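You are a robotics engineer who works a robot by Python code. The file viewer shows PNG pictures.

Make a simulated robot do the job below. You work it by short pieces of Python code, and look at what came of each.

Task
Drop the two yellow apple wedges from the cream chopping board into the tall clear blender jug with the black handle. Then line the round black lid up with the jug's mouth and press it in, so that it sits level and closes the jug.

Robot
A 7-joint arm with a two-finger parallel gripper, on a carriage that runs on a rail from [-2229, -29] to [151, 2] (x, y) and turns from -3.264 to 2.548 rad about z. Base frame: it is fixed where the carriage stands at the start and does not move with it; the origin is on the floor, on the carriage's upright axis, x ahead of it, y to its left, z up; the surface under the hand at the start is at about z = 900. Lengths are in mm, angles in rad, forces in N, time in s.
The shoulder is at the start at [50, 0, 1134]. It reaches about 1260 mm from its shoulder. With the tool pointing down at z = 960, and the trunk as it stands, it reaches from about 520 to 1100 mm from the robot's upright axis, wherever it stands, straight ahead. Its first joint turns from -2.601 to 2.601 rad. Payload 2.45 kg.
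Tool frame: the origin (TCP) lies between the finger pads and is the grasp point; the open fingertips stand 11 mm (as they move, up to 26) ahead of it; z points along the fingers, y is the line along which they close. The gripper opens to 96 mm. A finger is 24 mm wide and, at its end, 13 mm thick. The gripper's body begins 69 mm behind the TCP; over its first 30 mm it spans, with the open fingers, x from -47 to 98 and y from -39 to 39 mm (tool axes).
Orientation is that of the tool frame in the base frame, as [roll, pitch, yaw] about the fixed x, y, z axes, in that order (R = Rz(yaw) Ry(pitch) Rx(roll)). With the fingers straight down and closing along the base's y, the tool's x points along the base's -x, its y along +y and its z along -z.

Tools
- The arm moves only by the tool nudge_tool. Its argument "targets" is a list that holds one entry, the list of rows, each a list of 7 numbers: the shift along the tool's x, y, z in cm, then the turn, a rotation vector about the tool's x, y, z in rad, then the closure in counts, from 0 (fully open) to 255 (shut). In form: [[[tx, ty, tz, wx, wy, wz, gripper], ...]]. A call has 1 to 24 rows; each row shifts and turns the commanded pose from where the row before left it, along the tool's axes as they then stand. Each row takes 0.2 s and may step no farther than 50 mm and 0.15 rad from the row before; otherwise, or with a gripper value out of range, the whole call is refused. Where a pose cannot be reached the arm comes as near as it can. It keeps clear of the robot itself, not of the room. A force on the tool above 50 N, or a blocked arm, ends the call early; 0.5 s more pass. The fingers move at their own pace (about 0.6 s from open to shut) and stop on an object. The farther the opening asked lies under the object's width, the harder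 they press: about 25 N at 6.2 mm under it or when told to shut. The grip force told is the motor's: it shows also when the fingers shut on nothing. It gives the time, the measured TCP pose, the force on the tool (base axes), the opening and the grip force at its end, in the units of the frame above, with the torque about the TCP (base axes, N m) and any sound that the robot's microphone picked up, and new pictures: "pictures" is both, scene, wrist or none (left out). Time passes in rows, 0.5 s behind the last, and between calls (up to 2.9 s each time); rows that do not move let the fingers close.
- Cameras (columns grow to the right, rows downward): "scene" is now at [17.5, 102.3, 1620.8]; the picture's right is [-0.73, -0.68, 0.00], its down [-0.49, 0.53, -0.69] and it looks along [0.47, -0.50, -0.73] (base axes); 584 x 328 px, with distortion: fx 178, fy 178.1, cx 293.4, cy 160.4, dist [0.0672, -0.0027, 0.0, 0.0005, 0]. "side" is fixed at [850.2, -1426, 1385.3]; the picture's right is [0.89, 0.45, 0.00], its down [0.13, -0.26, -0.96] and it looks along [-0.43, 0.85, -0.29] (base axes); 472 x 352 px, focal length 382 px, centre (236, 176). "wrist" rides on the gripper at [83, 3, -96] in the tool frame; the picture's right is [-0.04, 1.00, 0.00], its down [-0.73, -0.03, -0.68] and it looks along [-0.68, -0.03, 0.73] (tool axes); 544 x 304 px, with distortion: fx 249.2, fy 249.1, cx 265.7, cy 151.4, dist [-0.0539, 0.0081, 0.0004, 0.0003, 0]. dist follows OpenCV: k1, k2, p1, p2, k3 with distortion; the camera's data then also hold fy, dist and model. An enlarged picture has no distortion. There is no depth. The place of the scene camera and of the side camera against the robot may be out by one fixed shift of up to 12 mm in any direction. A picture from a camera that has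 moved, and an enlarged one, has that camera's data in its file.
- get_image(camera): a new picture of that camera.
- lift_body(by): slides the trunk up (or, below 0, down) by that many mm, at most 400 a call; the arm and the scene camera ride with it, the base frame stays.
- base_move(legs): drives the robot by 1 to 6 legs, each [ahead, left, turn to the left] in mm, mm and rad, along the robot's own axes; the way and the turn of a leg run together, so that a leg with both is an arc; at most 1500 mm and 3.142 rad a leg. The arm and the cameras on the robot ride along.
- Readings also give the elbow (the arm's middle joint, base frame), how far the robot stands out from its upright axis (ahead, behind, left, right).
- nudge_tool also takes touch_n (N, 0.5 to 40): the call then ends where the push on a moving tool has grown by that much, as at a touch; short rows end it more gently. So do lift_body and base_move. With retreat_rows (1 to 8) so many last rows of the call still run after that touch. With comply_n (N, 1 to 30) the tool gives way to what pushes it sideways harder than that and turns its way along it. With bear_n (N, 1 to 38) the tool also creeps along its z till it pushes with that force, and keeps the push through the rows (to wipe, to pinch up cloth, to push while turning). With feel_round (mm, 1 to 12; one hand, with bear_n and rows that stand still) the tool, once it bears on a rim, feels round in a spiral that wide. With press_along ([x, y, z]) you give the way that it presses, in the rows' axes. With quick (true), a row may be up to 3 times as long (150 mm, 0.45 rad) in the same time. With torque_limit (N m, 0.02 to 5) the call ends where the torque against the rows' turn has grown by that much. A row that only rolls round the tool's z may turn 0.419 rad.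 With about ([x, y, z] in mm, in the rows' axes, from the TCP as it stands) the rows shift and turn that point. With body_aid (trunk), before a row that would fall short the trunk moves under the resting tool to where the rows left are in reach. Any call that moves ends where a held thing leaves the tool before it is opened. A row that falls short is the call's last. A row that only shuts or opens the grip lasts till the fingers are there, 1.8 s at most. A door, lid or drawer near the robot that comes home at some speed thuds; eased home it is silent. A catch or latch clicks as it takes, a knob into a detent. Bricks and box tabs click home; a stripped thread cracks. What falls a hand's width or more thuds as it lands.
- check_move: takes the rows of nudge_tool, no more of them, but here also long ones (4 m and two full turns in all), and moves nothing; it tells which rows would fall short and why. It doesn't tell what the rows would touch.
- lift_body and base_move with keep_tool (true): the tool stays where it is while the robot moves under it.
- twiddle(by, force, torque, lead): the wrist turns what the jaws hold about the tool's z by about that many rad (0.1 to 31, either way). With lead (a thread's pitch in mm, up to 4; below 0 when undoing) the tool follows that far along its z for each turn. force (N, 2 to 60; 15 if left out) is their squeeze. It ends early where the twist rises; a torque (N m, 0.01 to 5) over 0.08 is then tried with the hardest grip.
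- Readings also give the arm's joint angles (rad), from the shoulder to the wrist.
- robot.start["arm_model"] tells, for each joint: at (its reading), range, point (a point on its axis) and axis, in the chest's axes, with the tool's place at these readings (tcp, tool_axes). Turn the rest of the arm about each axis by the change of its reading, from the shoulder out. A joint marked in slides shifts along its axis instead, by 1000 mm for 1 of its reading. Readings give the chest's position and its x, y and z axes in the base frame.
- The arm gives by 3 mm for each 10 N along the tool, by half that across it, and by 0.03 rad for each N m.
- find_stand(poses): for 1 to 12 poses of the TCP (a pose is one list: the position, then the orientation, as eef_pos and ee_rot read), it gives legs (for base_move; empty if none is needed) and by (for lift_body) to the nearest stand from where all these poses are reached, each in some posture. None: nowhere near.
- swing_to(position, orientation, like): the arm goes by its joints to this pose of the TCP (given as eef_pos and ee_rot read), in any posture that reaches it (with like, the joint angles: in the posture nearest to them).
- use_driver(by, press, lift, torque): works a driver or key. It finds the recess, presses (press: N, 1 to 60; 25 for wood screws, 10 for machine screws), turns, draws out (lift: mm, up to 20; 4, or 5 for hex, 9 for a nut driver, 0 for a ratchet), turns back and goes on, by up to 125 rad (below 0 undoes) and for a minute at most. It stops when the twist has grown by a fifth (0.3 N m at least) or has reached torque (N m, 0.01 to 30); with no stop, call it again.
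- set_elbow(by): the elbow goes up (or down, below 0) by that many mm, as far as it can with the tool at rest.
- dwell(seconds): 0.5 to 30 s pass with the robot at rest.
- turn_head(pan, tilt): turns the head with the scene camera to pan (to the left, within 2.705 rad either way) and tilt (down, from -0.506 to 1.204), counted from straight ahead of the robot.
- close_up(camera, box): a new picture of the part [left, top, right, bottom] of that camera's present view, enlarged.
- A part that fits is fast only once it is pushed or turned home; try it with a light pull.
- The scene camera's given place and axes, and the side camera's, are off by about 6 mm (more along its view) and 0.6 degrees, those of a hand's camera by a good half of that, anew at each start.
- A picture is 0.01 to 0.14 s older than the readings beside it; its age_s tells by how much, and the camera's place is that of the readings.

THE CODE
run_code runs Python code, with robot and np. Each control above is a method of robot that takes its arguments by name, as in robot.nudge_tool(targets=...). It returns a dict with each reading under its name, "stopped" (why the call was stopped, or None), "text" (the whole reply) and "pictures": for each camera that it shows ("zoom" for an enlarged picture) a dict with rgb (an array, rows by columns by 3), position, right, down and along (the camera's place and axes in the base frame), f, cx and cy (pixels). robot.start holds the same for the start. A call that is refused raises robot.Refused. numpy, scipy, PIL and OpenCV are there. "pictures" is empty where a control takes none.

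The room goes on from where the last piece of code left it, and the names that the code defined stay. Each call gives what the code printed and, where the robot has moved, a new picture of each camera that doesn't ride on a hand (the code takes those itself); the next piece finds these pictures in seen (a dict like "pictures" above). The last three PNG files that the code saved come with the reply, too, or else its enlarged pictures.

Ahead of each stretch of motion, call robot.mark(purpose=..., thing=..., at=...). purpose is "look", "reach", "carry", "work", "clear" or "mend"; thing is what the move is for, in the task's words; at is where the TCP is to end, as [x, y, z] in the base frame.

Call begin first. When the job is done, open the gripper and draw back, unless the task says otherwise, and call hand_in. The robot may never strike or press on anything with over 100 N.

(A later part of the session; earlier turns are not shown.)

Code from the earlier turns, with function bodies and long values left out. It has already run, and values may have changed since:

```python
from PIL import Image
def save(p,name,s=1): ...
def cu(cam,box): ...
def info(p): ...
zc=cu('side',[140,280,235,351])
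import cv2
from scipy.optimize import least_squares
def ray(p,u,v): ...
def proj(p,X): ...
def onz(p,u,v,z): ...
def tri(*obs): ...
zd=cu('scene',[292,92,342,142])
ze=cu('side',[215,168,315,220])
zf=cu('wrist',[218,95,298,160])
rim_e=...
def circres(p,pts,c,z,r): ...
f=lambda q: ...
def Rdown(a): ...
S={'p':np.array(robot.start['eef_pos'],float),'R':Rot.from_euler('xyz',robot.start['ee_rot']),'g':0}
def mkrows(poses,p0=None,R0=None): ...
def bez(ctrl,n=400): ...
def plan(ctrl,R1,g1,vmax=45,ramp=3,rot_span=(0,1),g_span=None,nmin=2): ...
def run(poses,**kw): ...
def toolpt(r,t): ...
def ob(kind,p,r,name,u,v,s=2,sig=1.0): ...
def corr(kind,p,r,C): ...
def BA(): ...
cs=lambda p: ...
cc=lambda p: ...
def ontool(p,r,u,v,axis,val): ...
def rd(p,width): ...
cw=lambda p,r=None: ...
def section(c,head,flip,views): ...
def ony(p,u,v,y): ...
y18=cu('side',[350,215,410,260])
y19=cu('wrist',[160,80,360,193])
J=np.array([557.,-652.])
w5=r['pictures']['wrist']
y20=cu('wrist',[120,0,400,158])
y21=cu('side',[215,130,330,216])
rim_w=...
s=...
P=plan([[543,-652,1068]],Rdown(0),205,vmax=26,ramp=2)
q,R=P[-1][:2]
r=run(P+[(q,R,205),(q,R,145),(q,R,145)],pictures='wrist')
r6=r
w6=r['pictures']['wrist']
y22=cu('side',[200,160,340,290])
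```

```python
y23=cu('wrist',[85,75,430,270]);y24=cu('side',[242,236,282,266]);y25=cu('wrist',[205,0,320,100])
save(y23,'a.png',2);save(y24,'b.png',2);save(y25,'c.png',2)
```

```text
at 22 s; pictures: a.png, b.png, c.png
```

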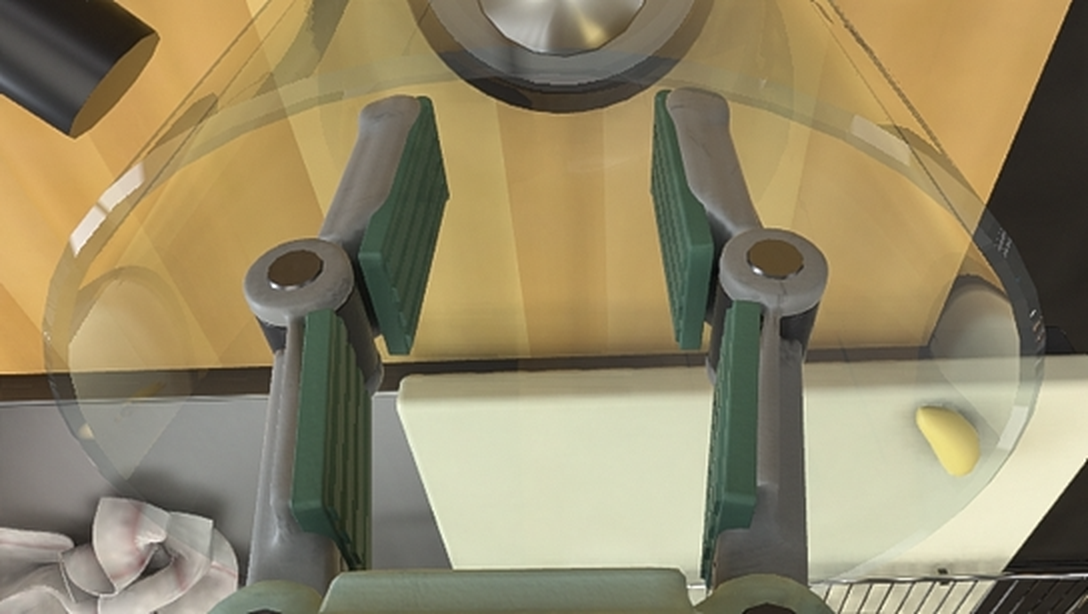

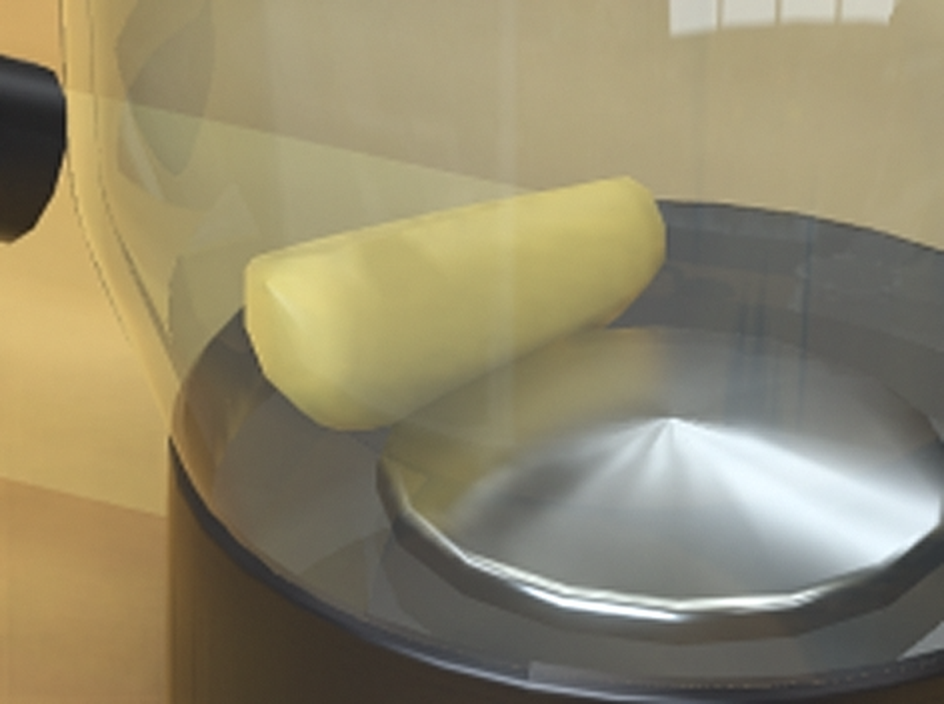

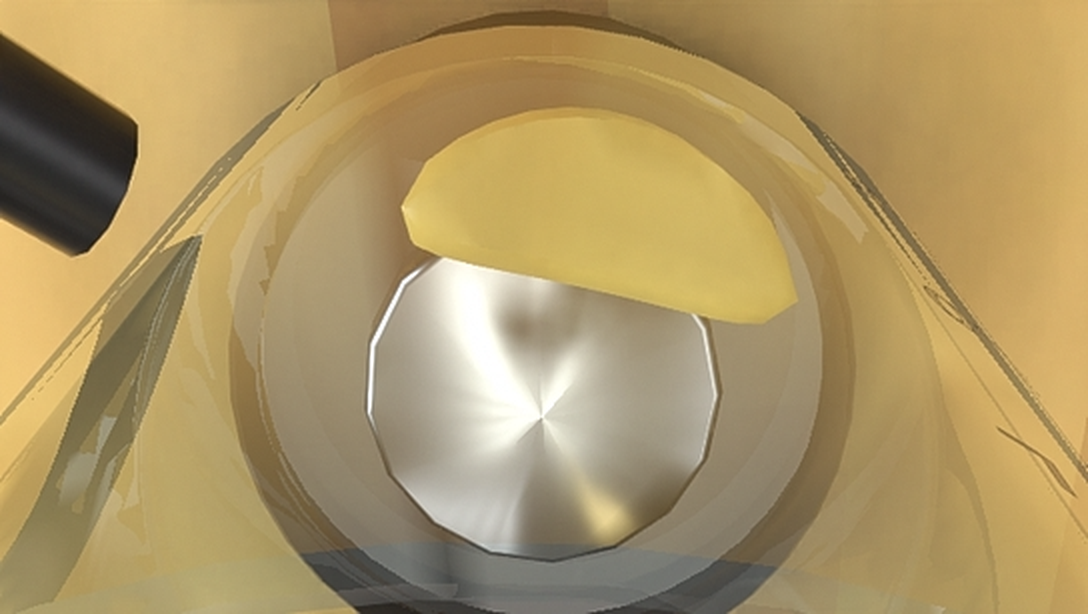

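```python
A=np.array([818.0,-452.8])
P=plan([[543,-652,1270],[*A,1230],[*A,985]],Rdown(.55),140,vmax=40,rot_span=(.2,.85))
P=[(q,R,145) for q,R,g in P]
print(np.array([[*p[0],np.linalg.norm(p[0][:2]-J)] for p in P]).round())
assert all(p[0][2]>1150 for p in P if 22<np.linalg.norm(p[0][:2]-J)<125)
c=robot.check_move(targets=[mkrows(P)])['text'];print(c);assert 'every row' in c
robot.mark(purpose='reach',thing='second yellow apple wedge',at=[818,-452.8,959])
r=run(P,pictures='wrist');r7=r
y26=cu('wrist',[160,30,360,143]);y27=cu('side',[365,210,425,255])
save(y26,'a.png',2);save(y27,'b.png',2)
im=y26['rgb'].astype(int); m=((im[...,0]-im[...,2])>62)&(im[...,1]>0.83*im[...,0])
n,lab,st,cen=cv2.connectedComponentsWithStats(m.astype(np.uint8))
for i in range(1,n):
    if st[i,4]>3000:
        cnt=cv2.findContours((lab==i).astype(np.uint8),cv2.RETR_EXTERNAL,cv2.CHAIN_APPROX_NONE)[0][0][:,0]
        X=np.array([onz(cw(y26),u,v,936.5)[:2] for u,v in cnt],np.float32);print(cv2.minAreaRect(X))
print(rd(y26,0))
```

```text
[[ 543. -652. 1077.   14.]
 [ 545. -650. 1098.   12.]
 [ 554. -644. 1130.    8.]
 [ 571. -632. 1160.   25.]
 [ 596. -614. 1182.   54.]
 [ 624. -593. 1194.   90.]
 [ 655. -571. 1197.  127.]
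 [ 685. -549. 1193.  164.]
 [ 714. -528. 1182.  199.]
 [ 741. -509. 1165.  233.]
 [ 765. -491. 1143.  262.]
 [ 785. -477. 1115.  288.]
 [ 801. -465. 1083.  307.]
 [ 811. -458. 1048.  320.]
 [ 817. -454. 1015.  327.]
 [ 818. -453.  994.  328.]
 [ 818. -453.  985.  328.]]
every row is in reach
time: 25.5
eef_pos: [817.3, -452.6, 985.0]
ee_rot: [3.14, -0.002, -2.59]
wrist_force: [-0.5, -0.9, -0.7]
wrist_torque: [-0.01, 0.01, 0.02]
width: 41.3
grip_force: 0.1
joint angles: [0.532, 1.646, 0.213, 0.22, 0.0, -1.649, -1.084]
elbow: [728.5, -403.3, 1193.1]
joints allow a turn about the tool's z of: [4.014, -1.92]
trunk travel left (down, up): [-639.0, 71.0]
robot x, y, heading: [1.9, 1.7, -0.002]
stands out: [868.0, 2441.0, 265.0, 515.0]
chest position: [-0.6, 0.4, 1133.7]
chest axes: [[1.0, 0.0, 0.0], [0.0, 1.0, 0.0], [0.0, 0.0, 1.0]]
head pan, tilt: [-0.826, 0.815]
cmd [ 818.  -452.8  985. ] [ 3.142  0.    -2.592]
((819.908935546875, -451.3280029296875), (65.89028930664062, 24.121450424194336), 31.085861206054688)
{'eef_pos': array([ 818.209, -453.474,  984.139]), 'ee_rot': array([ 3.139,  0.001, -2.591]), 'width': 0}
at 26 s; pictures: scene, side, a.png, b.png
```

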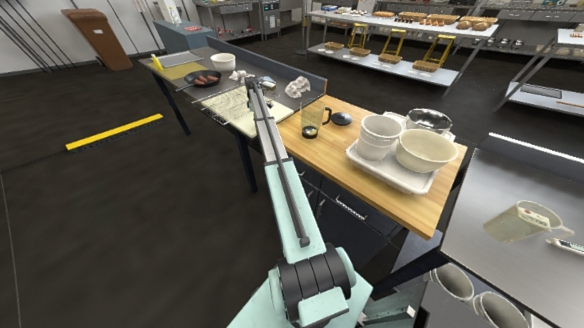

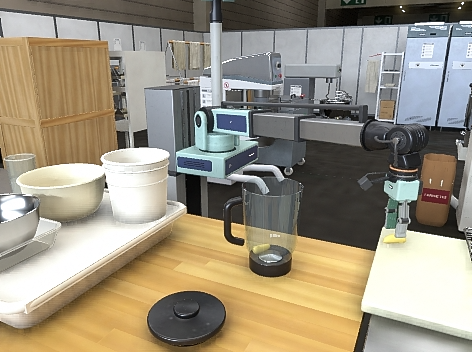

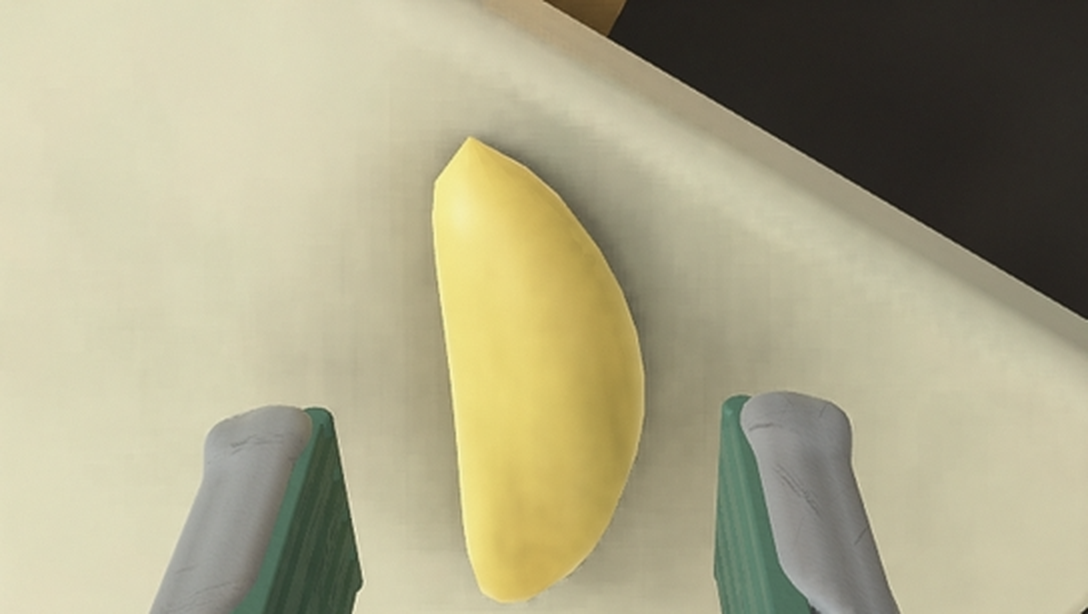

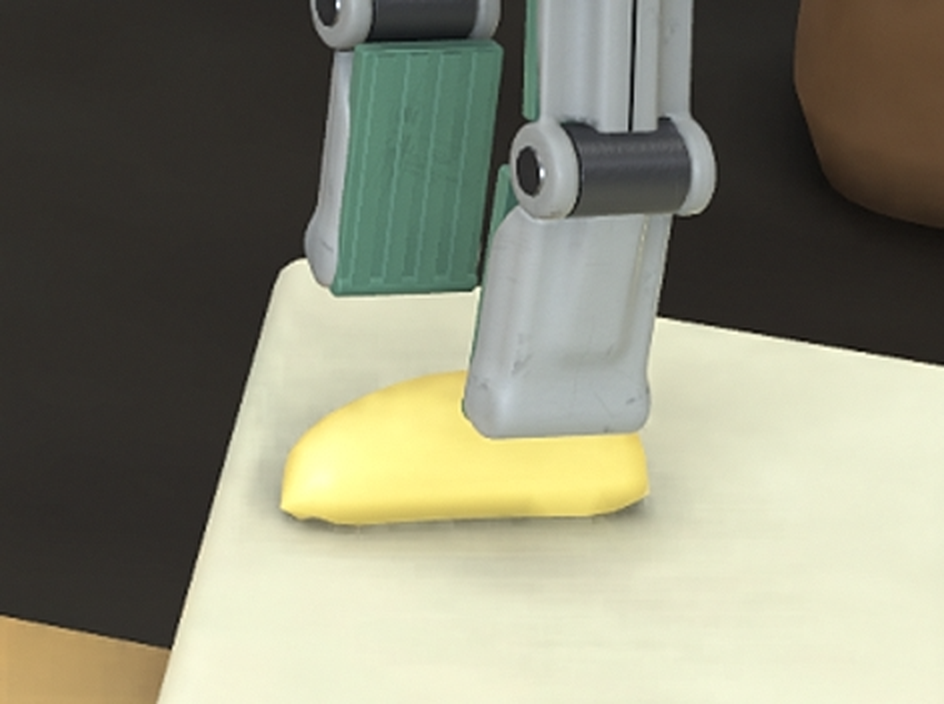

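```python
zs=985-np.cumsum([4,5,5,4,3,2,1.5,1.2,1.2,1.2,1.2,1.2,1.2,1.2])
A=np.array([818.4,-452.4])
r=run([(np.array([*A,z]),S['R'],145) for z in zs],touch_n=3,pictures='wrist');r8=r
y28=cu('wrist',[160,60,360,173]);y29=cu('side',[365,218,425,263])
save(y28,'a.png',2);save(y29,'b.png',2)
```

```text
time: 28.3
eef_pos: [817.1, -452.7, 958.9]
ee_rot: [3.14, -0.002, -2.59]
wrist_force: [0.2, 0.2, -0.1]
wrist_torque: [-0.01, -0.01, 0.02]
width: 41.3
grip_force: 0.2
joint angles: [0.532, 1.618, 0.213, 0.22, 0.0, -1.62, -1.082]
elbow: [734.0, -400.1, 1171.9]
joints allow a turn about the tool's z of: [4.014, -1.92]
trunk travel left (down, up): [-639.0, 71.0]
robot x, y, heading: [1.9, 1.7, -0.002]
stands out: [869.0, 2441.0, 265.0, 515.0]
chest position: [-0.6, 0.4, 1133.7]
chest axes: [[1.0, 0.0, 0.0], [0.0, 1.0, 0.0], [0.0, 0.0, 1.0]]
head pan, tilt: [-0.826, 0.815]
stopped in row 11: the force on the tool changed by as much as was asked; the commanded pose now lies on the row's line, as far along as the tool got
cmd [ 817.1 -452.7  958.9] [ 3.14  -0.002 -2.59 ]
at 28 s; pictures: scene, side, a.png, b.png
```

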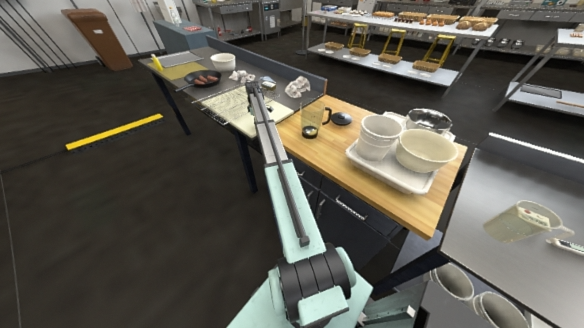

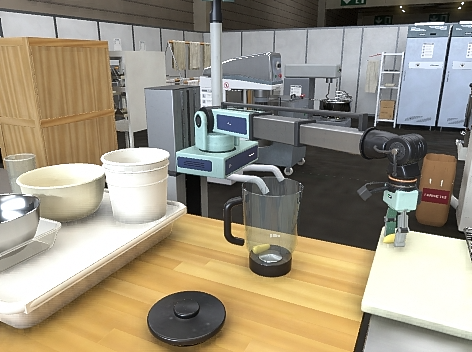

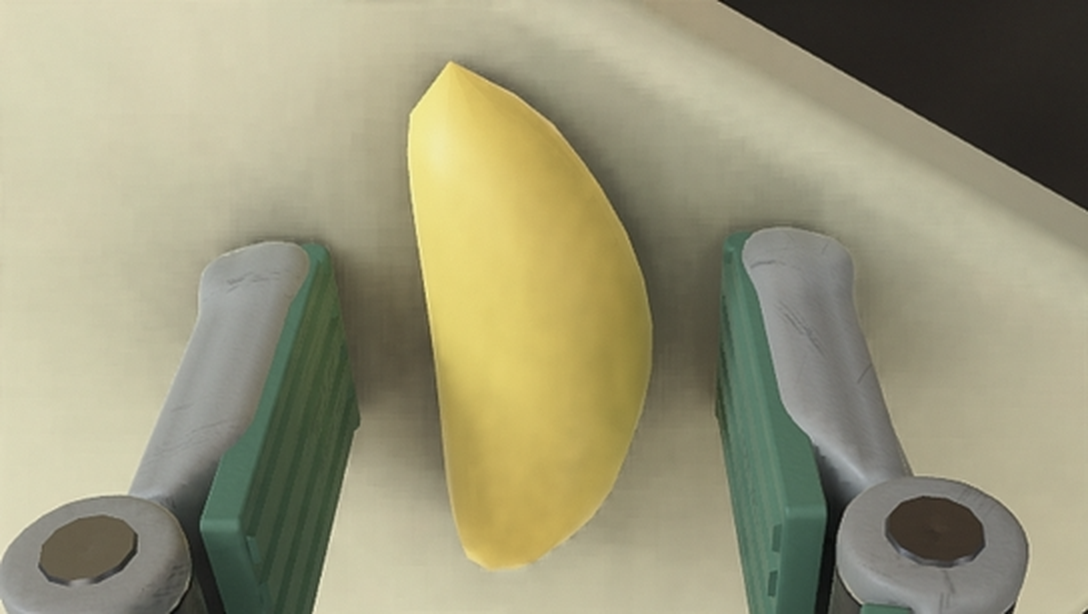

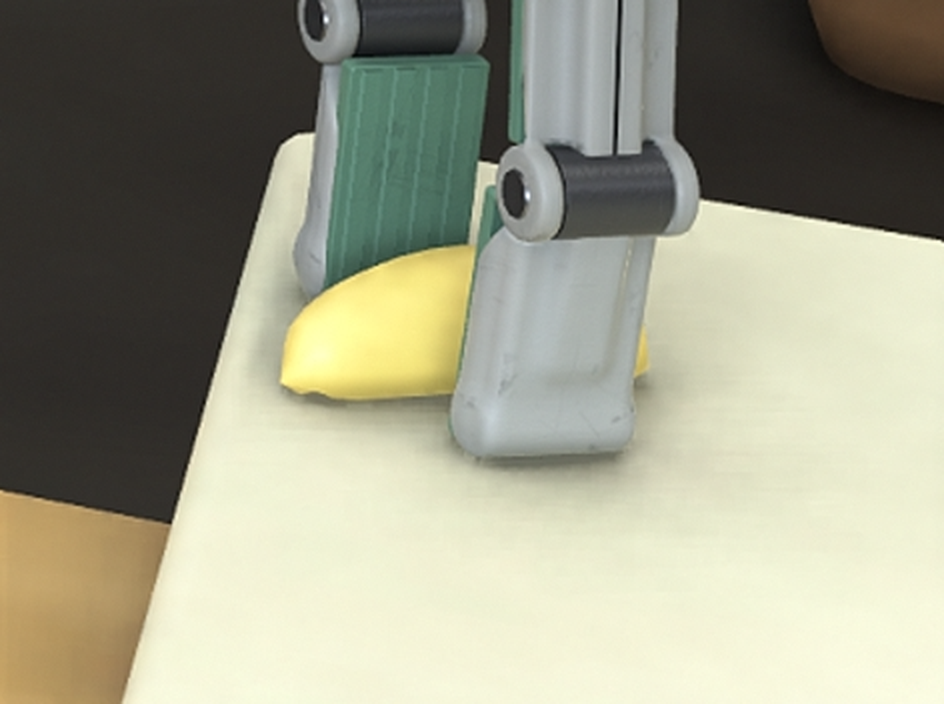

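```python
S['R']=Rdown(.55);S['p']=np.array([*A,958.9])
R=S['R'];q=S['p']-[0,0,.5]
r=run([(q,R,165),(q,R,185),(q,R,200),(q,R,200)],pictures='wrist')
y30=cu('wrist',[160,60,360,173]);y31=cu('side',[365,218,425,263])
save(y30,'a.png',2);save(y31,'b.png',2)
```

```text
time: 30.2
eef_pos: [816.9, -452.8, 960.1]
ee_rot: [-3.141, 0.0, -2.59]
wrist_force: [0.4, 1.8, 4.5]
mean force: [-0.09, 0.56, 4.7]
wrist_torque: [0.04, 0.06, -0.02]
width: 24.1
grip_force: 7.7
joint angles: [0.532, 1.618, 0.213, 0.218, 0.0, -1.62, -1.082]
elbow: [730.1, -400.8, 1173.5]
joints allow a turn about the tool's z of: [4.014, -1.92]
trunk travel left (down, up): [-639.0, 71.0]
robot x, y, heading: [1.9, 1.7, -0.002]
stands out: [868.0, 2441.0, 266.0, 514.0]
chest position: [-1.0, 0.7, 1133.7]
chest axes: [[1.0, 0.0, 0.0004], [0.0, 1.0, -0.0003], [-0.0004, 0.0003, 1.0]]
head pan, tilt: [-0.826, 0.815]
cmd [ 818.4 -452.4  958.4] [ 3.142  0.    -2.592]
at 30 s; pictures: scene, side, a.png, b.png
```

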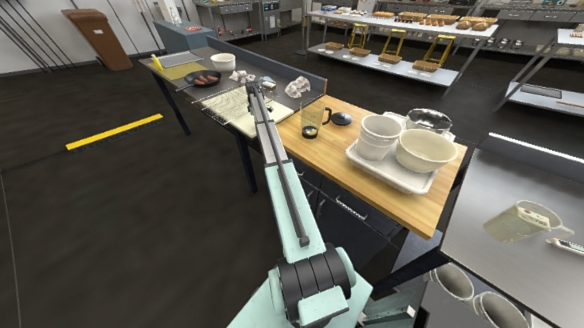

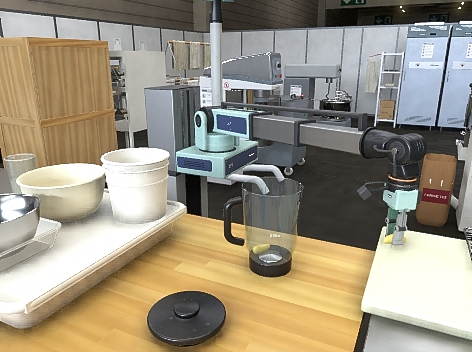

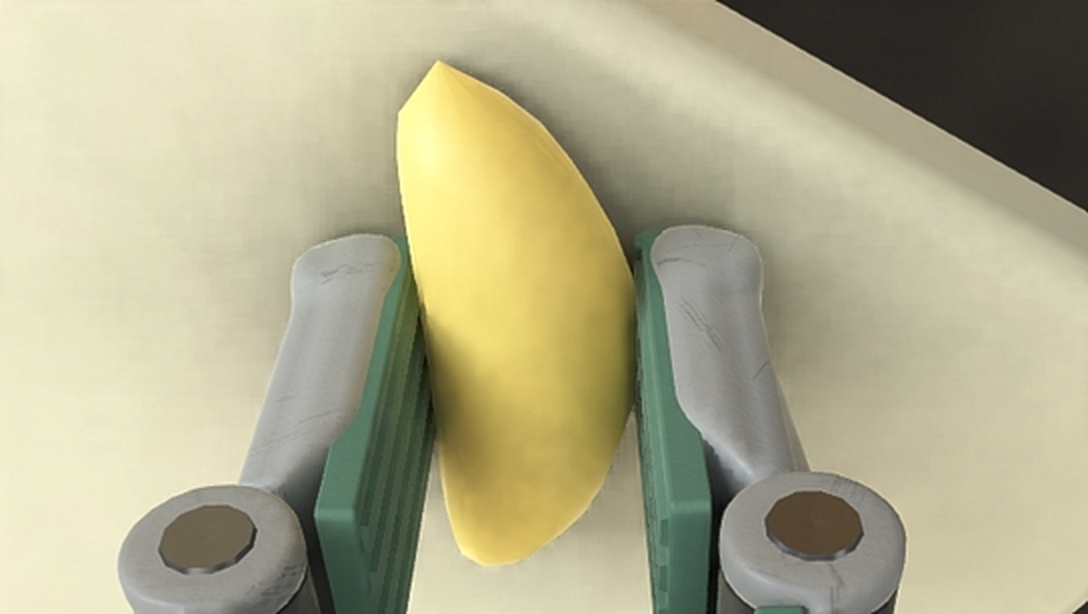

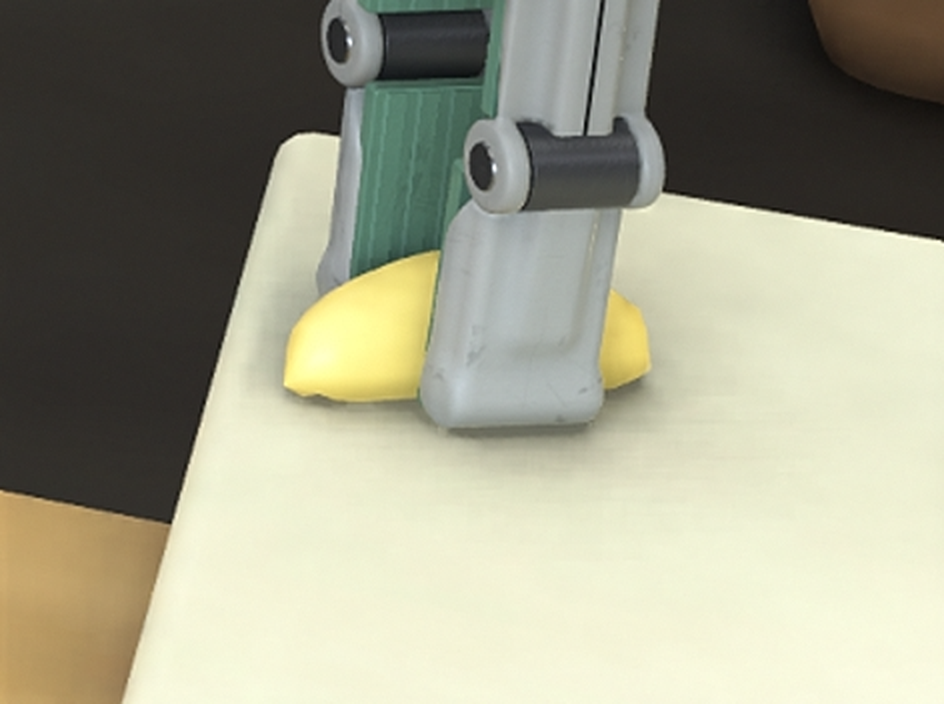

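```python
robot.mark(purpose='carry',thing='second yellow apple wedge',at=[560,-651,1068])
R=S['R'];zs=958.4+np.cumsum([1,1.5,3,5,6,5,2.5])
r=run([(np.array([*A,z]),R,200) for z in zs],pictures='wrist')
y32=cu('wrist',[160,60,360,173]);y33=cu('side',[365,210,425,255])
save(y32,'a.png',2);save(y33,'b.png',2)
```

```text
time: 32.1
eef_pos: [817.6, -451.7, 982.5]
ee_rot: [-3.141, 0.0, -2.59]
wrist_force: [-0.1, 0.2, -0.7]
wrist_torque: [0.0, -0.02, 0.03]
width: 24.1
grip_force: 8.0
joint angles: [0.532, 1.644, 0.213, 0.22, 0.0, -1.644, -1.084]
elbow: [731.0, -401.0, 1192.7]
joints allow a turn about the tool's z of: [4.014, -1.92]
trunk travel left (down, up): [-639.0, 71.0]
robot x, y, heading: [1.9, 1.7, -0.002]
stands out: [868.0, 2441.0, 265.0, 515.0]
chest position: [-0.6, 0.4, 1133.7]
chest axes: [[1.0, 0.0, 0.0], [0.0, 1.0, 0.0], [0.0, 0.0, 1.0]]
head pan, tilt: [-0.826, 0.815]
cmd [ 818.4 -452.4  982.4] [ 3.142  0.    -2.592]
at 32 s; pictures: scene, side, a.png, b.png
```

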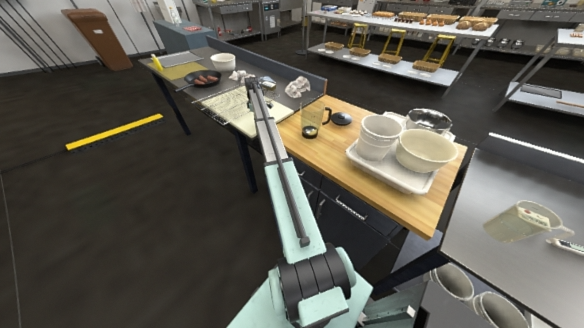

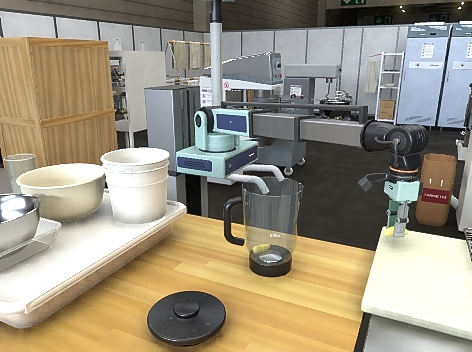

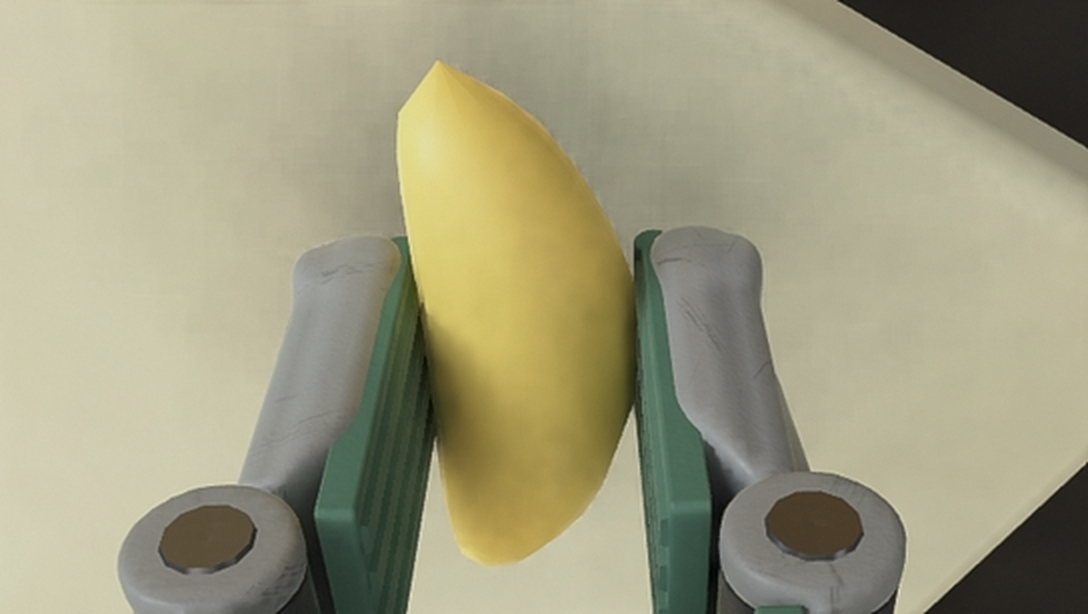

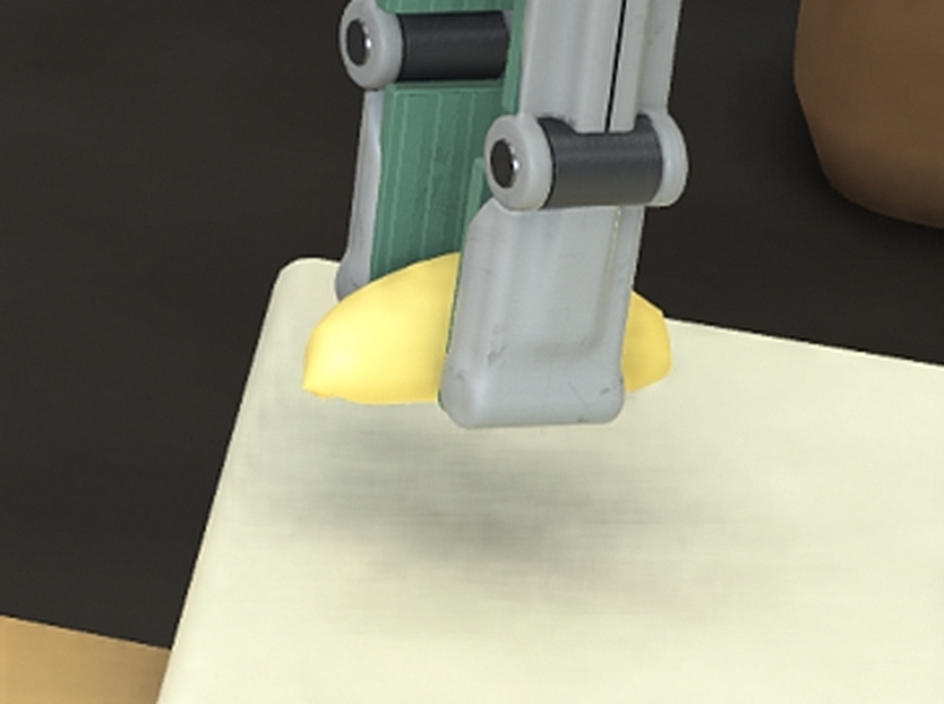

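```python
J=np.array([559,-651.5])
P=plan([[822,-520,1100],[780,-620,1230],[562,-651,1250],[562,-651,1230],[562,-651,1068]],Rdown(.55),200,vmax=27)
print(len(P),np.array([[*p[0],np.linalg.norm(p[0][:2]-J)] for p in P]).round())
assert all(p[0][2]>1150 for p in P if 15<np.linalg.norm(p[0][:2]-J)<125)
r=run(P,pictures='wrist')
if not r['stopped'] and r['width']>22:
    q,R=P[-1][:2]
    robot.mark(purpose='clear',thing='second yellow apple wedge',at=[562,-651,1068])
    r=run([(q,R,145),(q,R,145)],pictures='wrist')
r9=r;w9=r['pictures']['wrist']
y34=cu('wrist',[85,50,430,245]);y35=cu('side',[200,160,340,290])
save(w9,'a.png',2);save(y34,'b.png',2);save(y35,'c.png',2)
```

```text
24 [[ 819. -455.  988.  325.]
 [ 818. -463. 1000.  321.]
 [ 817. -475. 1021.  313.]
 [ 814. -489. 1043.  303.]
 [ 809. -503. 1064.  291.]
 [ 802. -518. 1085.  278.]
 [ 793. -532. 1105.  263.]
 [ 782. -546. 1124.  246.]
 [ 768. -559. 1142.  228.]
 [ 752. -572. 1158.  209.]
 [ 735. -585. 1173.  188.]
 [ 715. -596. 1186.  166.]
 [ 694. -607. 1197.  142.]
 [ 672. -618. 1205.  118.]
 [ 648. -627. 1211.   92.]
 [ 623. -636. 1211.   66.]
 [ 599. -643. 1205.   41.]
 [ 580. -647. 1188.   21.]
 [ 569. -650. 1164.   10.]
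 [ 564. -651. 1139.    5.]
 [ 562. -651. 1113.    4.]
 [ 562. -651. 1089.    3.]
 [ 562. -651. 1074.    3.]
 [ 562. -651. 1068.    3.]]
time: 37.3
eef_pos: [562.2, -650.9, 1070.3]
ee_rot: [-3.14, -0.002, -2.591]
wrist_force: [0.1, 0.5, -0.6]
wrist_torque: [-0.03, 0.01, 0.01]
width: 24.1
grip_force: 7.4
joint angles: [0.904, 1.752, 0.188, 0.194, 0.0, -1.752, -1.456]
elbow: [502.3, -572.7, 1267.4]
joints allow a turn about the tool's z of: [4.363, -1.396]
trunk travel left (down, up): [-639.0, 71.0]
robot x, y, heading: [1.9, 1.7, -0.002]
stands out: [614.0, 2441.0, 265.0, 714.0]
chest position: [-0.6, 0.4, 1133.7]
chest axes: [[1.0, 0.0, 0.0], [0.0, 1.0, 0.0], [0.0, 0.0, 1.0]]
head pan, tilt: [-0.826, 0.815]
cmd [ 562. -651. 1068.] [ 3.142  0.    -2.592]
time: 38.3
eef_pos: [562.0, -651.0, 1070.2]
ee_rot: [-3.14, -0.002, -2.591]
wrist_force: [-0.4, 0.2, -0.6]
mean force: [-0.03, -0.09, -0.32]
wrist_torque: [0.01, 0.01, -0.01]
width: 41.8
grip_force: 0.1
joint angles: [0.904, 1.752, 0.188, 0.194, 0.0, -1.752, -1.456]
elbow: [502.3, -572.7, 1267.4]
joints allow a turn about the tool's z of: [4.363, -1.396]
trunk travel left (down, up): [-639.0, 71.0]
robot x, y, heading: [1.9, 1.7, -0.002]
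stands out: [614.0, 2441.0, 265.0, 714.0]
chest position: [-0.6, 0.4, 1133.7]
chest axes: [[1.0, 0.0, 0.0], [0.0, 1.0, 0.0], [0.0, 0.0, 1.0]]
head pan, tilt: [-0.826, 0.815]
heard: thud
cmd [ 562. -651. 1068.] [ 3.142  0.    -2.592]
at 38 s; pictures: scene, side, a.png, b.png, c.png
```

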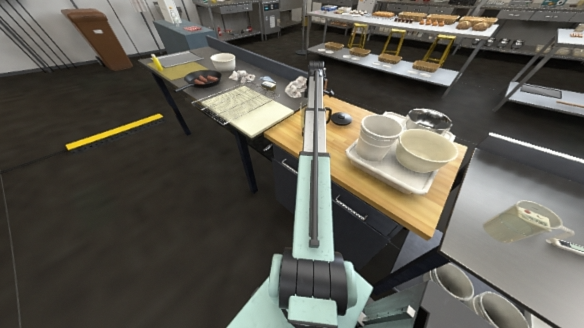

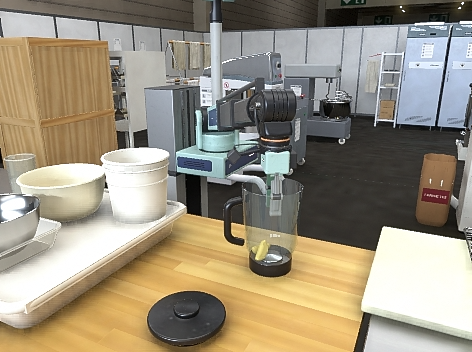

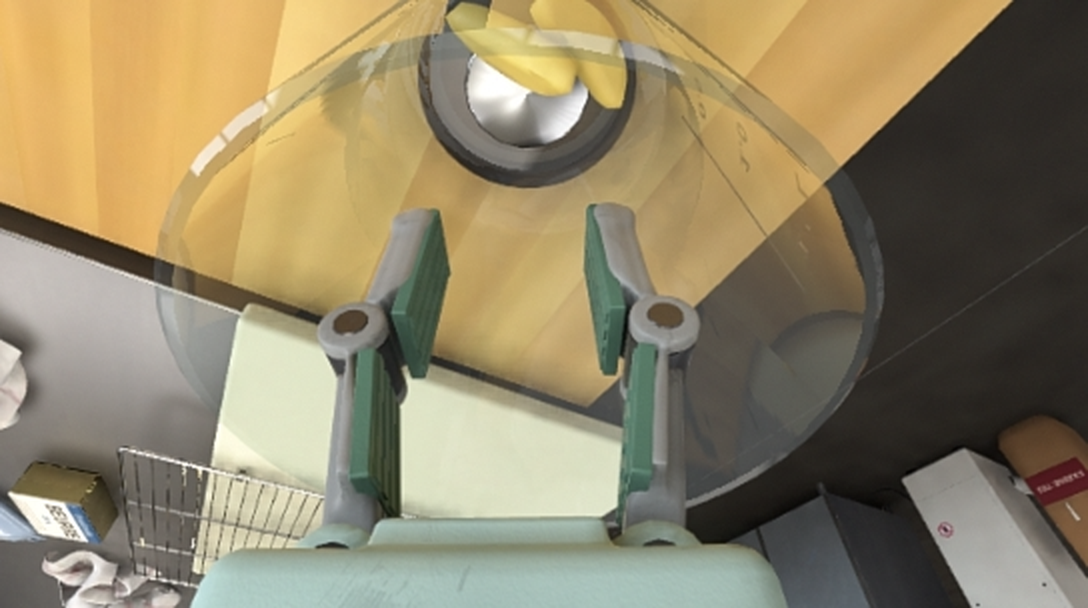

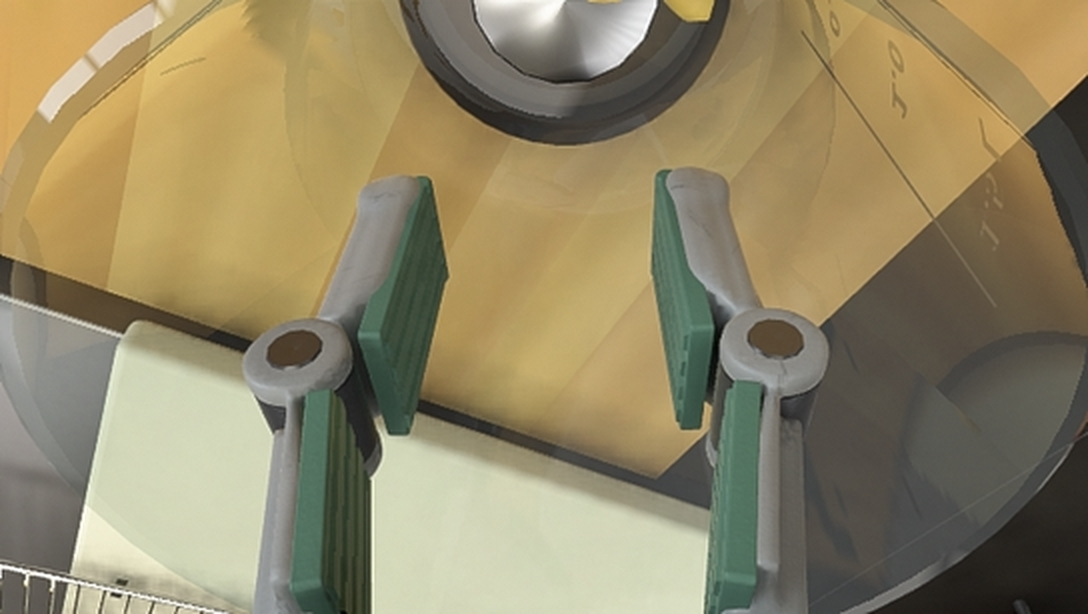

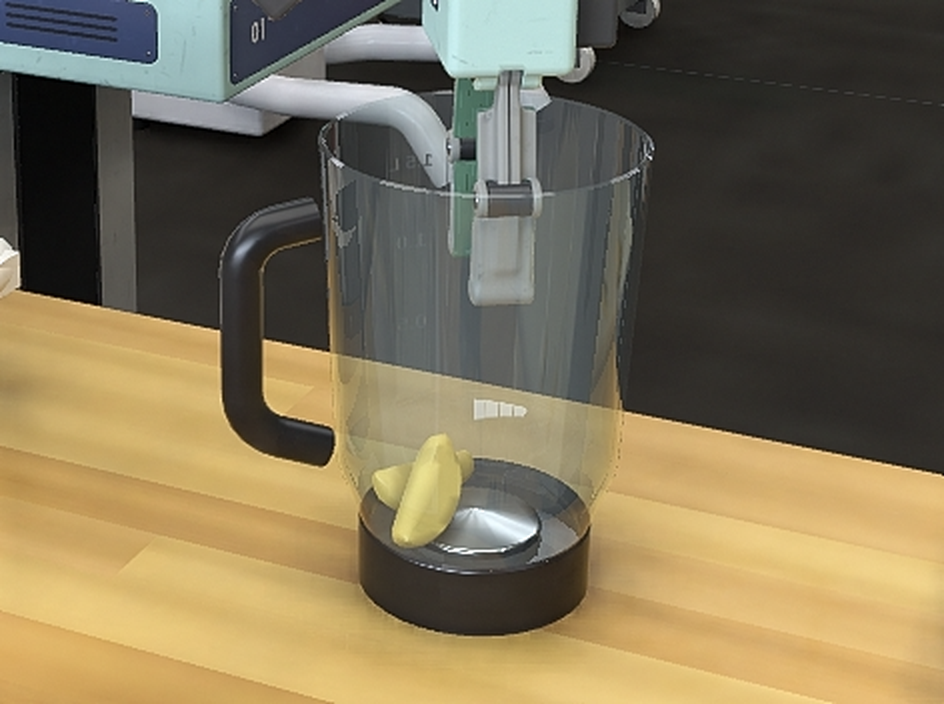

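```python
rim9=np.array([(154,275),(165,217),(190,168),(222,131),(265,99),(420,40),(560,30),(620,39),(800,128),(843,169),(870,219),(884,275),(876,339),(849,400),(795,455),(715,499),(174,343),(205,403)])/2
rim23=np.array([(42,330),(50,289),(70,236),(97,202),(140,163),(60,408),(102,478),(1040,315),(1041,385),(1013,450),(1020,250),(987,206),(560,55)])/2
for p,pts in ((cw(w9),rim9),(cw(y23),rim23),(cw(y20),rim_w)):
    s=least_squares(lambda q:circres(p,pts,q[:2],1105.5,q[2]),[555,-641,70]);print(s.x,s.fun.round(1),rd(p,0)['eef_pos'])
s=least_squares(lambda q:np.concatenate([circres(p,pts,q[:2],q[2],q[3]) for p,pts in ((cw(w9),rim9),(cw(y23),rim23),(cw(y20),rim_w))]),[555,-641,1105,70]);print(s.x)
ob('wrist',y20,rd(y20,21.7),'cone',554,154);ob('wrist',y25,rd(y25,41),'cone',541,417);ob('side',y24,r6,'cone',671,419)
C,hw,Lp,zt,PT=BA()
def circ(c,z,r_,n=200):
    t=np.linspace(0,2*np.pi,n);return np.stack([c[0]+r_*np.cos(t),c[1]+r_*np.sin(t),z+0*t],1)
def overlay(p,pc,curves,name,s=2):
    im=np.array(Image.fromarray(p['rgb']).resize((p['rgb'].shape[1]*s,p['rgb'].shape[0]*s),Image.LANCZOS))
    cols=[(255,0,0),(0,255,0),(0,160,255),(255,0,255),(0,255,255),(255,255,0)]
    for k,X in enumerate(curves):
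        for u,v in proj(pc,X)*s:
            if abs(u)<5000 and abs(v)<5000: cv2.circle(im,(int(round(u)),int(round(v))),1,cols[k%6],-1)
    Image.fromarray(im).save(name)
K=PT['knob']
cur=[circ(K,K[2]-2,24,70),circ(K,K[2]-11,24,70),circ(K,K[2]-16,72.5),circ(K,K[2]-24,72.5),circ(K,900,65)]
overlay(zc,cs(zc),cur,'a.png');overlay(zf,cw(zf),cur,'b.png');overlay(zd,cc(zd),cur,'c.png')
```

```text
[ 556.651 -650.889   67.193] [ 0.4  0.4  0.4  0.4  0.2 -0.   0.3  0.2 -0.5 -0.2 -0.4 -0.3 -0.5  0.3
  0.7  0.2 -1.1 -0.4] [ 556.221 -648.927 1069.395]
[ 554.899 -651.055   65.327] [ 0.1 -0.1  0.2  0.1 -0.  -0.3  0.2 -0.1 -0.  -0.3  0.4  0.4 -0.6] [ 540.725 -646.986 1066.564]
[ 558.925 -651.531   68.836] [ 0.1  0.4  0.6  0.   0.3  0.1  0.1  0.1  0.1 -0.1 -0.3 -1.1 -0.8 -0.4
  0.9  1.4 -0.8 -0.5 -0.1] [ 540.01  -647.349 1159.258]
[ 558.58  -650.97  1104.546   68.392]
({'wrist': array([ 2.424,  4.703,  0.216,  0.001,  0.004, -0.004]), 'side': array([ 1.327, -0.984, -1.478, -0.001, -0.002, -0.002]), 'scene': array([ 0.606, -5.951, -1.594, -0.006,  0.002, -0.002])}, np.float64(11.93520667586217), np.float64(41.5365969813302), {49: np.float64(21.901523194719726), 58: np.float64(20.968116175442855), 96: np.float64(11.04955387865488)}, {'Bt': array([ 786.799, -533.826,  936.387]), 'At': array([ 794.238, -475.655,  936.918]), 'knob': array([ 494.46 , -918.607,  938.022]), 'cone': array([ 559.131, -652.284,  932.494]), 'tc': array([  796.53 , -1162.265,   895.308]), 'B2': array([ 754.834, -546.679,  936.089])})
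sd ({'wrist': array([0.548, 0.433, 1.746, 0.003, 0.003, 0.003]), 'side': array([4.347, 2.336, 4.43 , 0.005, 0.004, 0.004]), 'scene': array([4.832, 4.45 , 4.953, 0.004, 0.004, 0.004])}, np.float64(0.2113354991632451), np.float64(0.5019091493563166), {49: np.float64(1.8121044449430037), 58: np.float64(1.8006691418170815), 96: np.float64(0.6908572756298932)}, {'Bt': array([0.663, 0.695, 2.036]), 'At': array([0.68 , 0.763, 2.091]), 'knob': array([1.663, 1.424, 2.003]), 'cone': array([0.823, 0.827, 1.749]), 'tc': array([4.9  , 5.41 , 4.512]), 'B2': array([0.812, 1.141, 2.157])})
[-0.3 -0.3  0.4  0.  -0.3 -0.   0.6  0.4  0.4 -0.  -0.4 -0.1  0.2  0.2
 -0.3  0.1 -0.1 -0.  -0.2 -0.1  0.7 -1.   0.   0.  -0.   0.  -0.9 -0.3
 -0.5 -0.1  1.  -0.2  1.9  0.9  0.9 -0.8  0.9 -0.7 -1.4 -0.3 -1.5  0.9
 -0.7 -1.2  0.2 -0.  -0.6 -0.1 -0.9 -0.1 -0.5  0.1  1.2  0.9  1.2 -0.2
  1.  -0.2 -1.6  0.6 -0.5  0.6 -0.3  1.   0.  -0.7  1.1 -0.8 -0.4  1.1
 -0.  -0.1  0.1 -0.  -0.  -0.4 -0.6 -0.6  0.4  0.7  1.   1.9  0.1  0.1
  0.7 -0.8  0.2 -0.1 -0.2 -0.1 -0.2 -0.2  0.1 -0.9 -0.2 -0.7  0.3 -0.2
  0.4 -0.3 -0.5  0.1]
at 38 s; pictures: a.png, b.png, c.png
```

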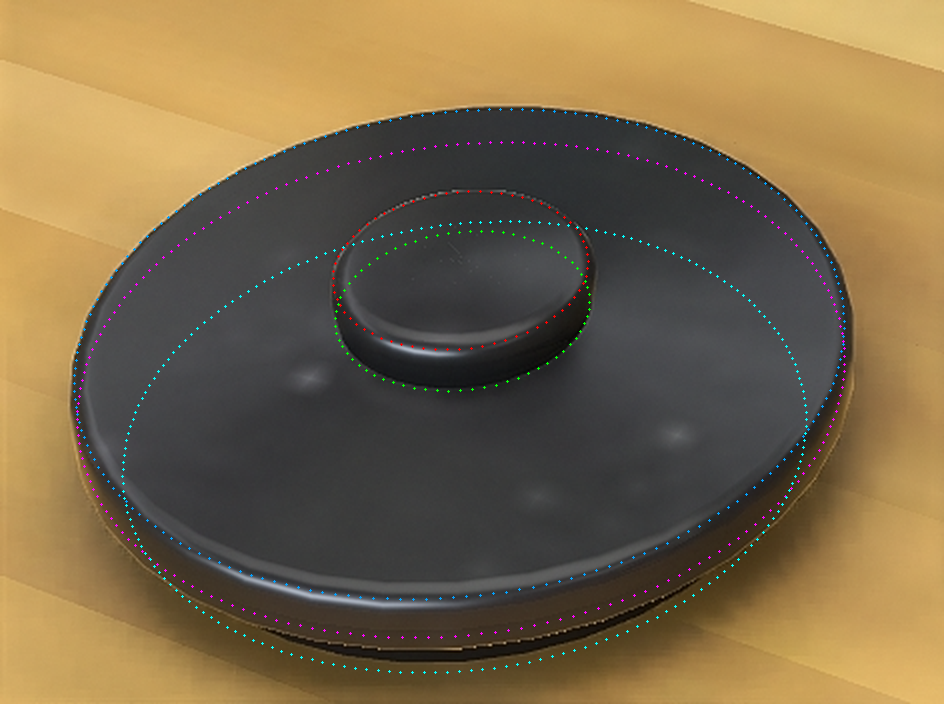

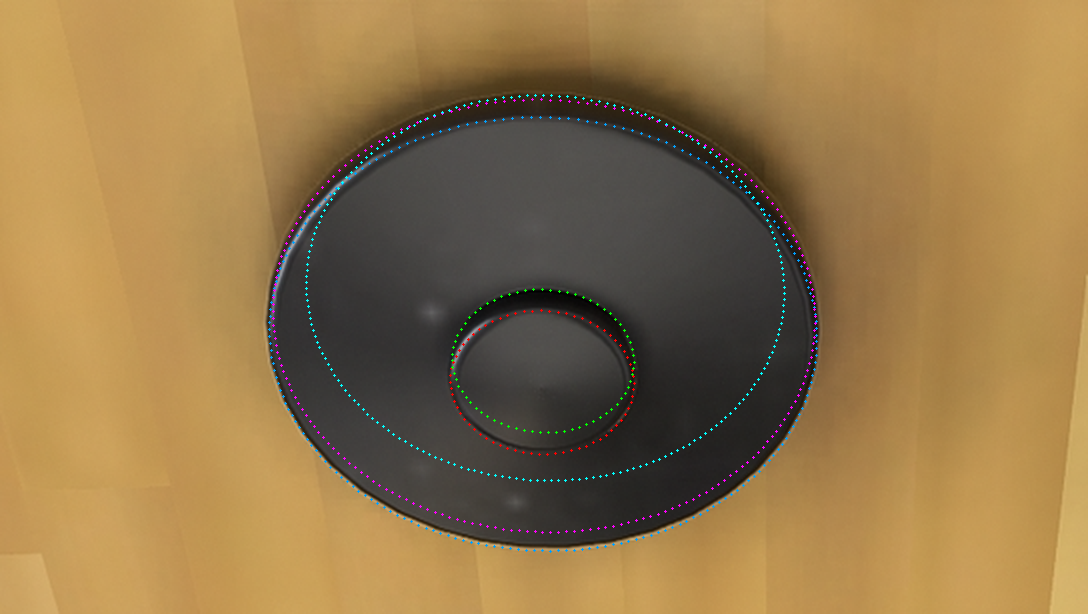

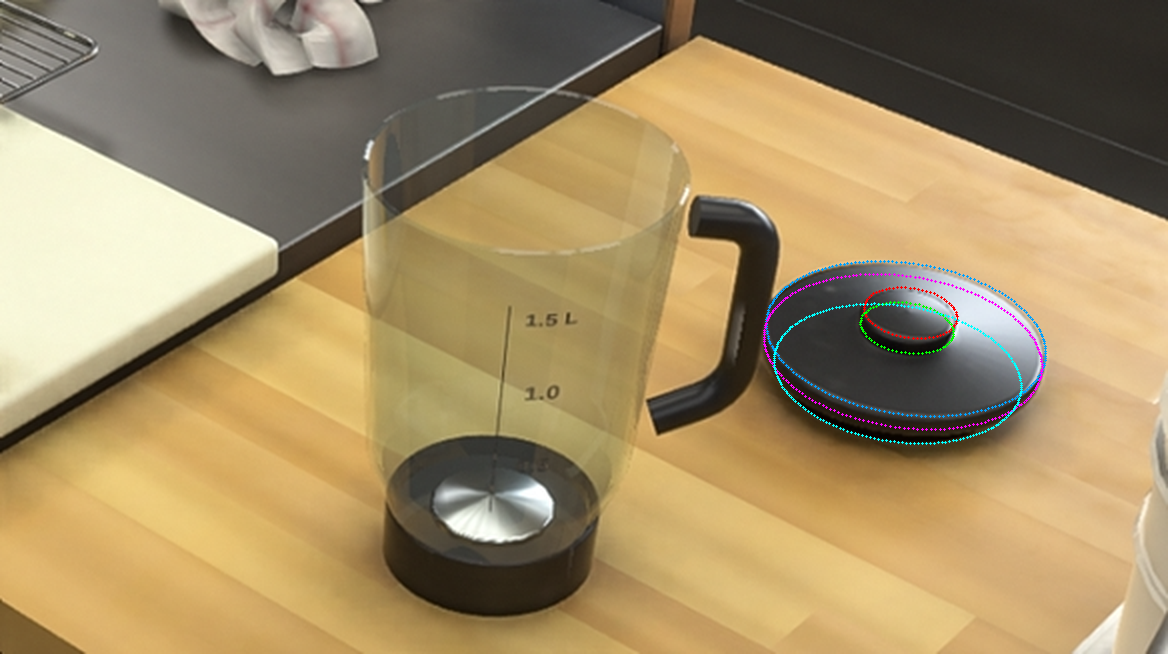

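```python
J=np.array([558.7,-651.3]);K=PT['knob'][:2].copy()
P=plan([[562,-651,1250],[*K,1230],[*K,985]],Rdown(.55),75,vmax=38,g_span=(.3,.7))
print(len(P),np.array([[*p[0],np.linalg.norm(p[0][:2]-J),p[2]] for p in P]).round())
assert all(p[0][2]>1148 for p in P if 22<np.linalg.norm(p[0][:2]-J)<125)
c=robot.check_move(targets=[mkrows(P)])['text'];print(c);assert 'every row' in c
robot.mark(purpose='reach',thing='round black lid',at=[float(K[0]),float(K[1]),952])
r=run(P,pictures='wrist');r10=r
y36=cu('wrist',[110,0,410,200]);y37=cu('side',[135,265,240,351])
K3=PT['knob']
cur=[circ(K3,K3[2]-2,24.5,70),circ(K3,K3[2]-10.5,24.5,70),circ(K3,K3[2]-16,72.5),circ(K3,K3[2]-26,73)]
overlay(y36,cw(y36),cur,'a.png');overlay(y37,cs(y37),cur,'b.png');print(rd(y36,0))
```

```text
16 [[ 562. -651. 1076.    3.  145.]
 [ 561. -653. 1096.    3.  145.]
 [ 559. -663. 1127.   11.  145.]
 [ 554. -682. 1156.   31.  145.]
 [ 547. -710. 1177.   59.  145.]
 [ 539. -742. 1188.   93.  136.]
 [ 530. -777. 1188.  129.  123.]
 [ 522. -810. 1179.  163.  110.]
 [ 514. -841. 1162.  194.   97.]
 [ 508. -867. 1139.  221.   84.]
 [ 502. -887. 1111.  243.   75.]
 [ 498. -903. 1079.  259.   75.]
 [ 496. -913. 1045.  269.   75.]
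 [ 495. -917. 1013.  274.   75.]
 [ 494. -919.  993.  275.   75.]
 [ 494. -919.  985.  275.   75.]]
every row is in reach
time: 42.1
eef_pos: [493.8, -918.0, 986.5]
ee_rot: [3.141, -0.004, -2.59]
wrist_force: [-0.3, 0.0, -0.9]
wrist_torque: [0.03, -0.01, -0.02]
width: 67.7
grip_force: 0.1
joint angles: [1.119, 1.639, 0.278, 0.283, -0.005, -1.639, -1.672]
elbow: [451.0, -828.0, 1194.9]
joints allow a turn about the tool's z of: [4.538, -1.222]
trunk travel left (down, up): [-639.0, 71.0]
robot x, y, heading: [1.9, 1.7, -0.002]
stands out: [544.0, 2441.0, 265.0, 980.0]
chest position: [-0.6, 0.4, 1133.7]
chest axes: [[1.0, 0.0, 0.0], [0.0, 1.0, 0.0], [0.0, 0.0, 1.0]]
head pan, tilt: [-0.826, 0.815]
cmd [ 494.46  -918.607  985.   ] [ 3.142  0.    -2.592]
{'eef_pos': array([ 492.973, -918.422,  986.486]), 'ee_rot': array([ 3.141, -0.004, -2.589]), 'width': 0}
at 42 s; pictures: scene, side, a.png, b.png
```

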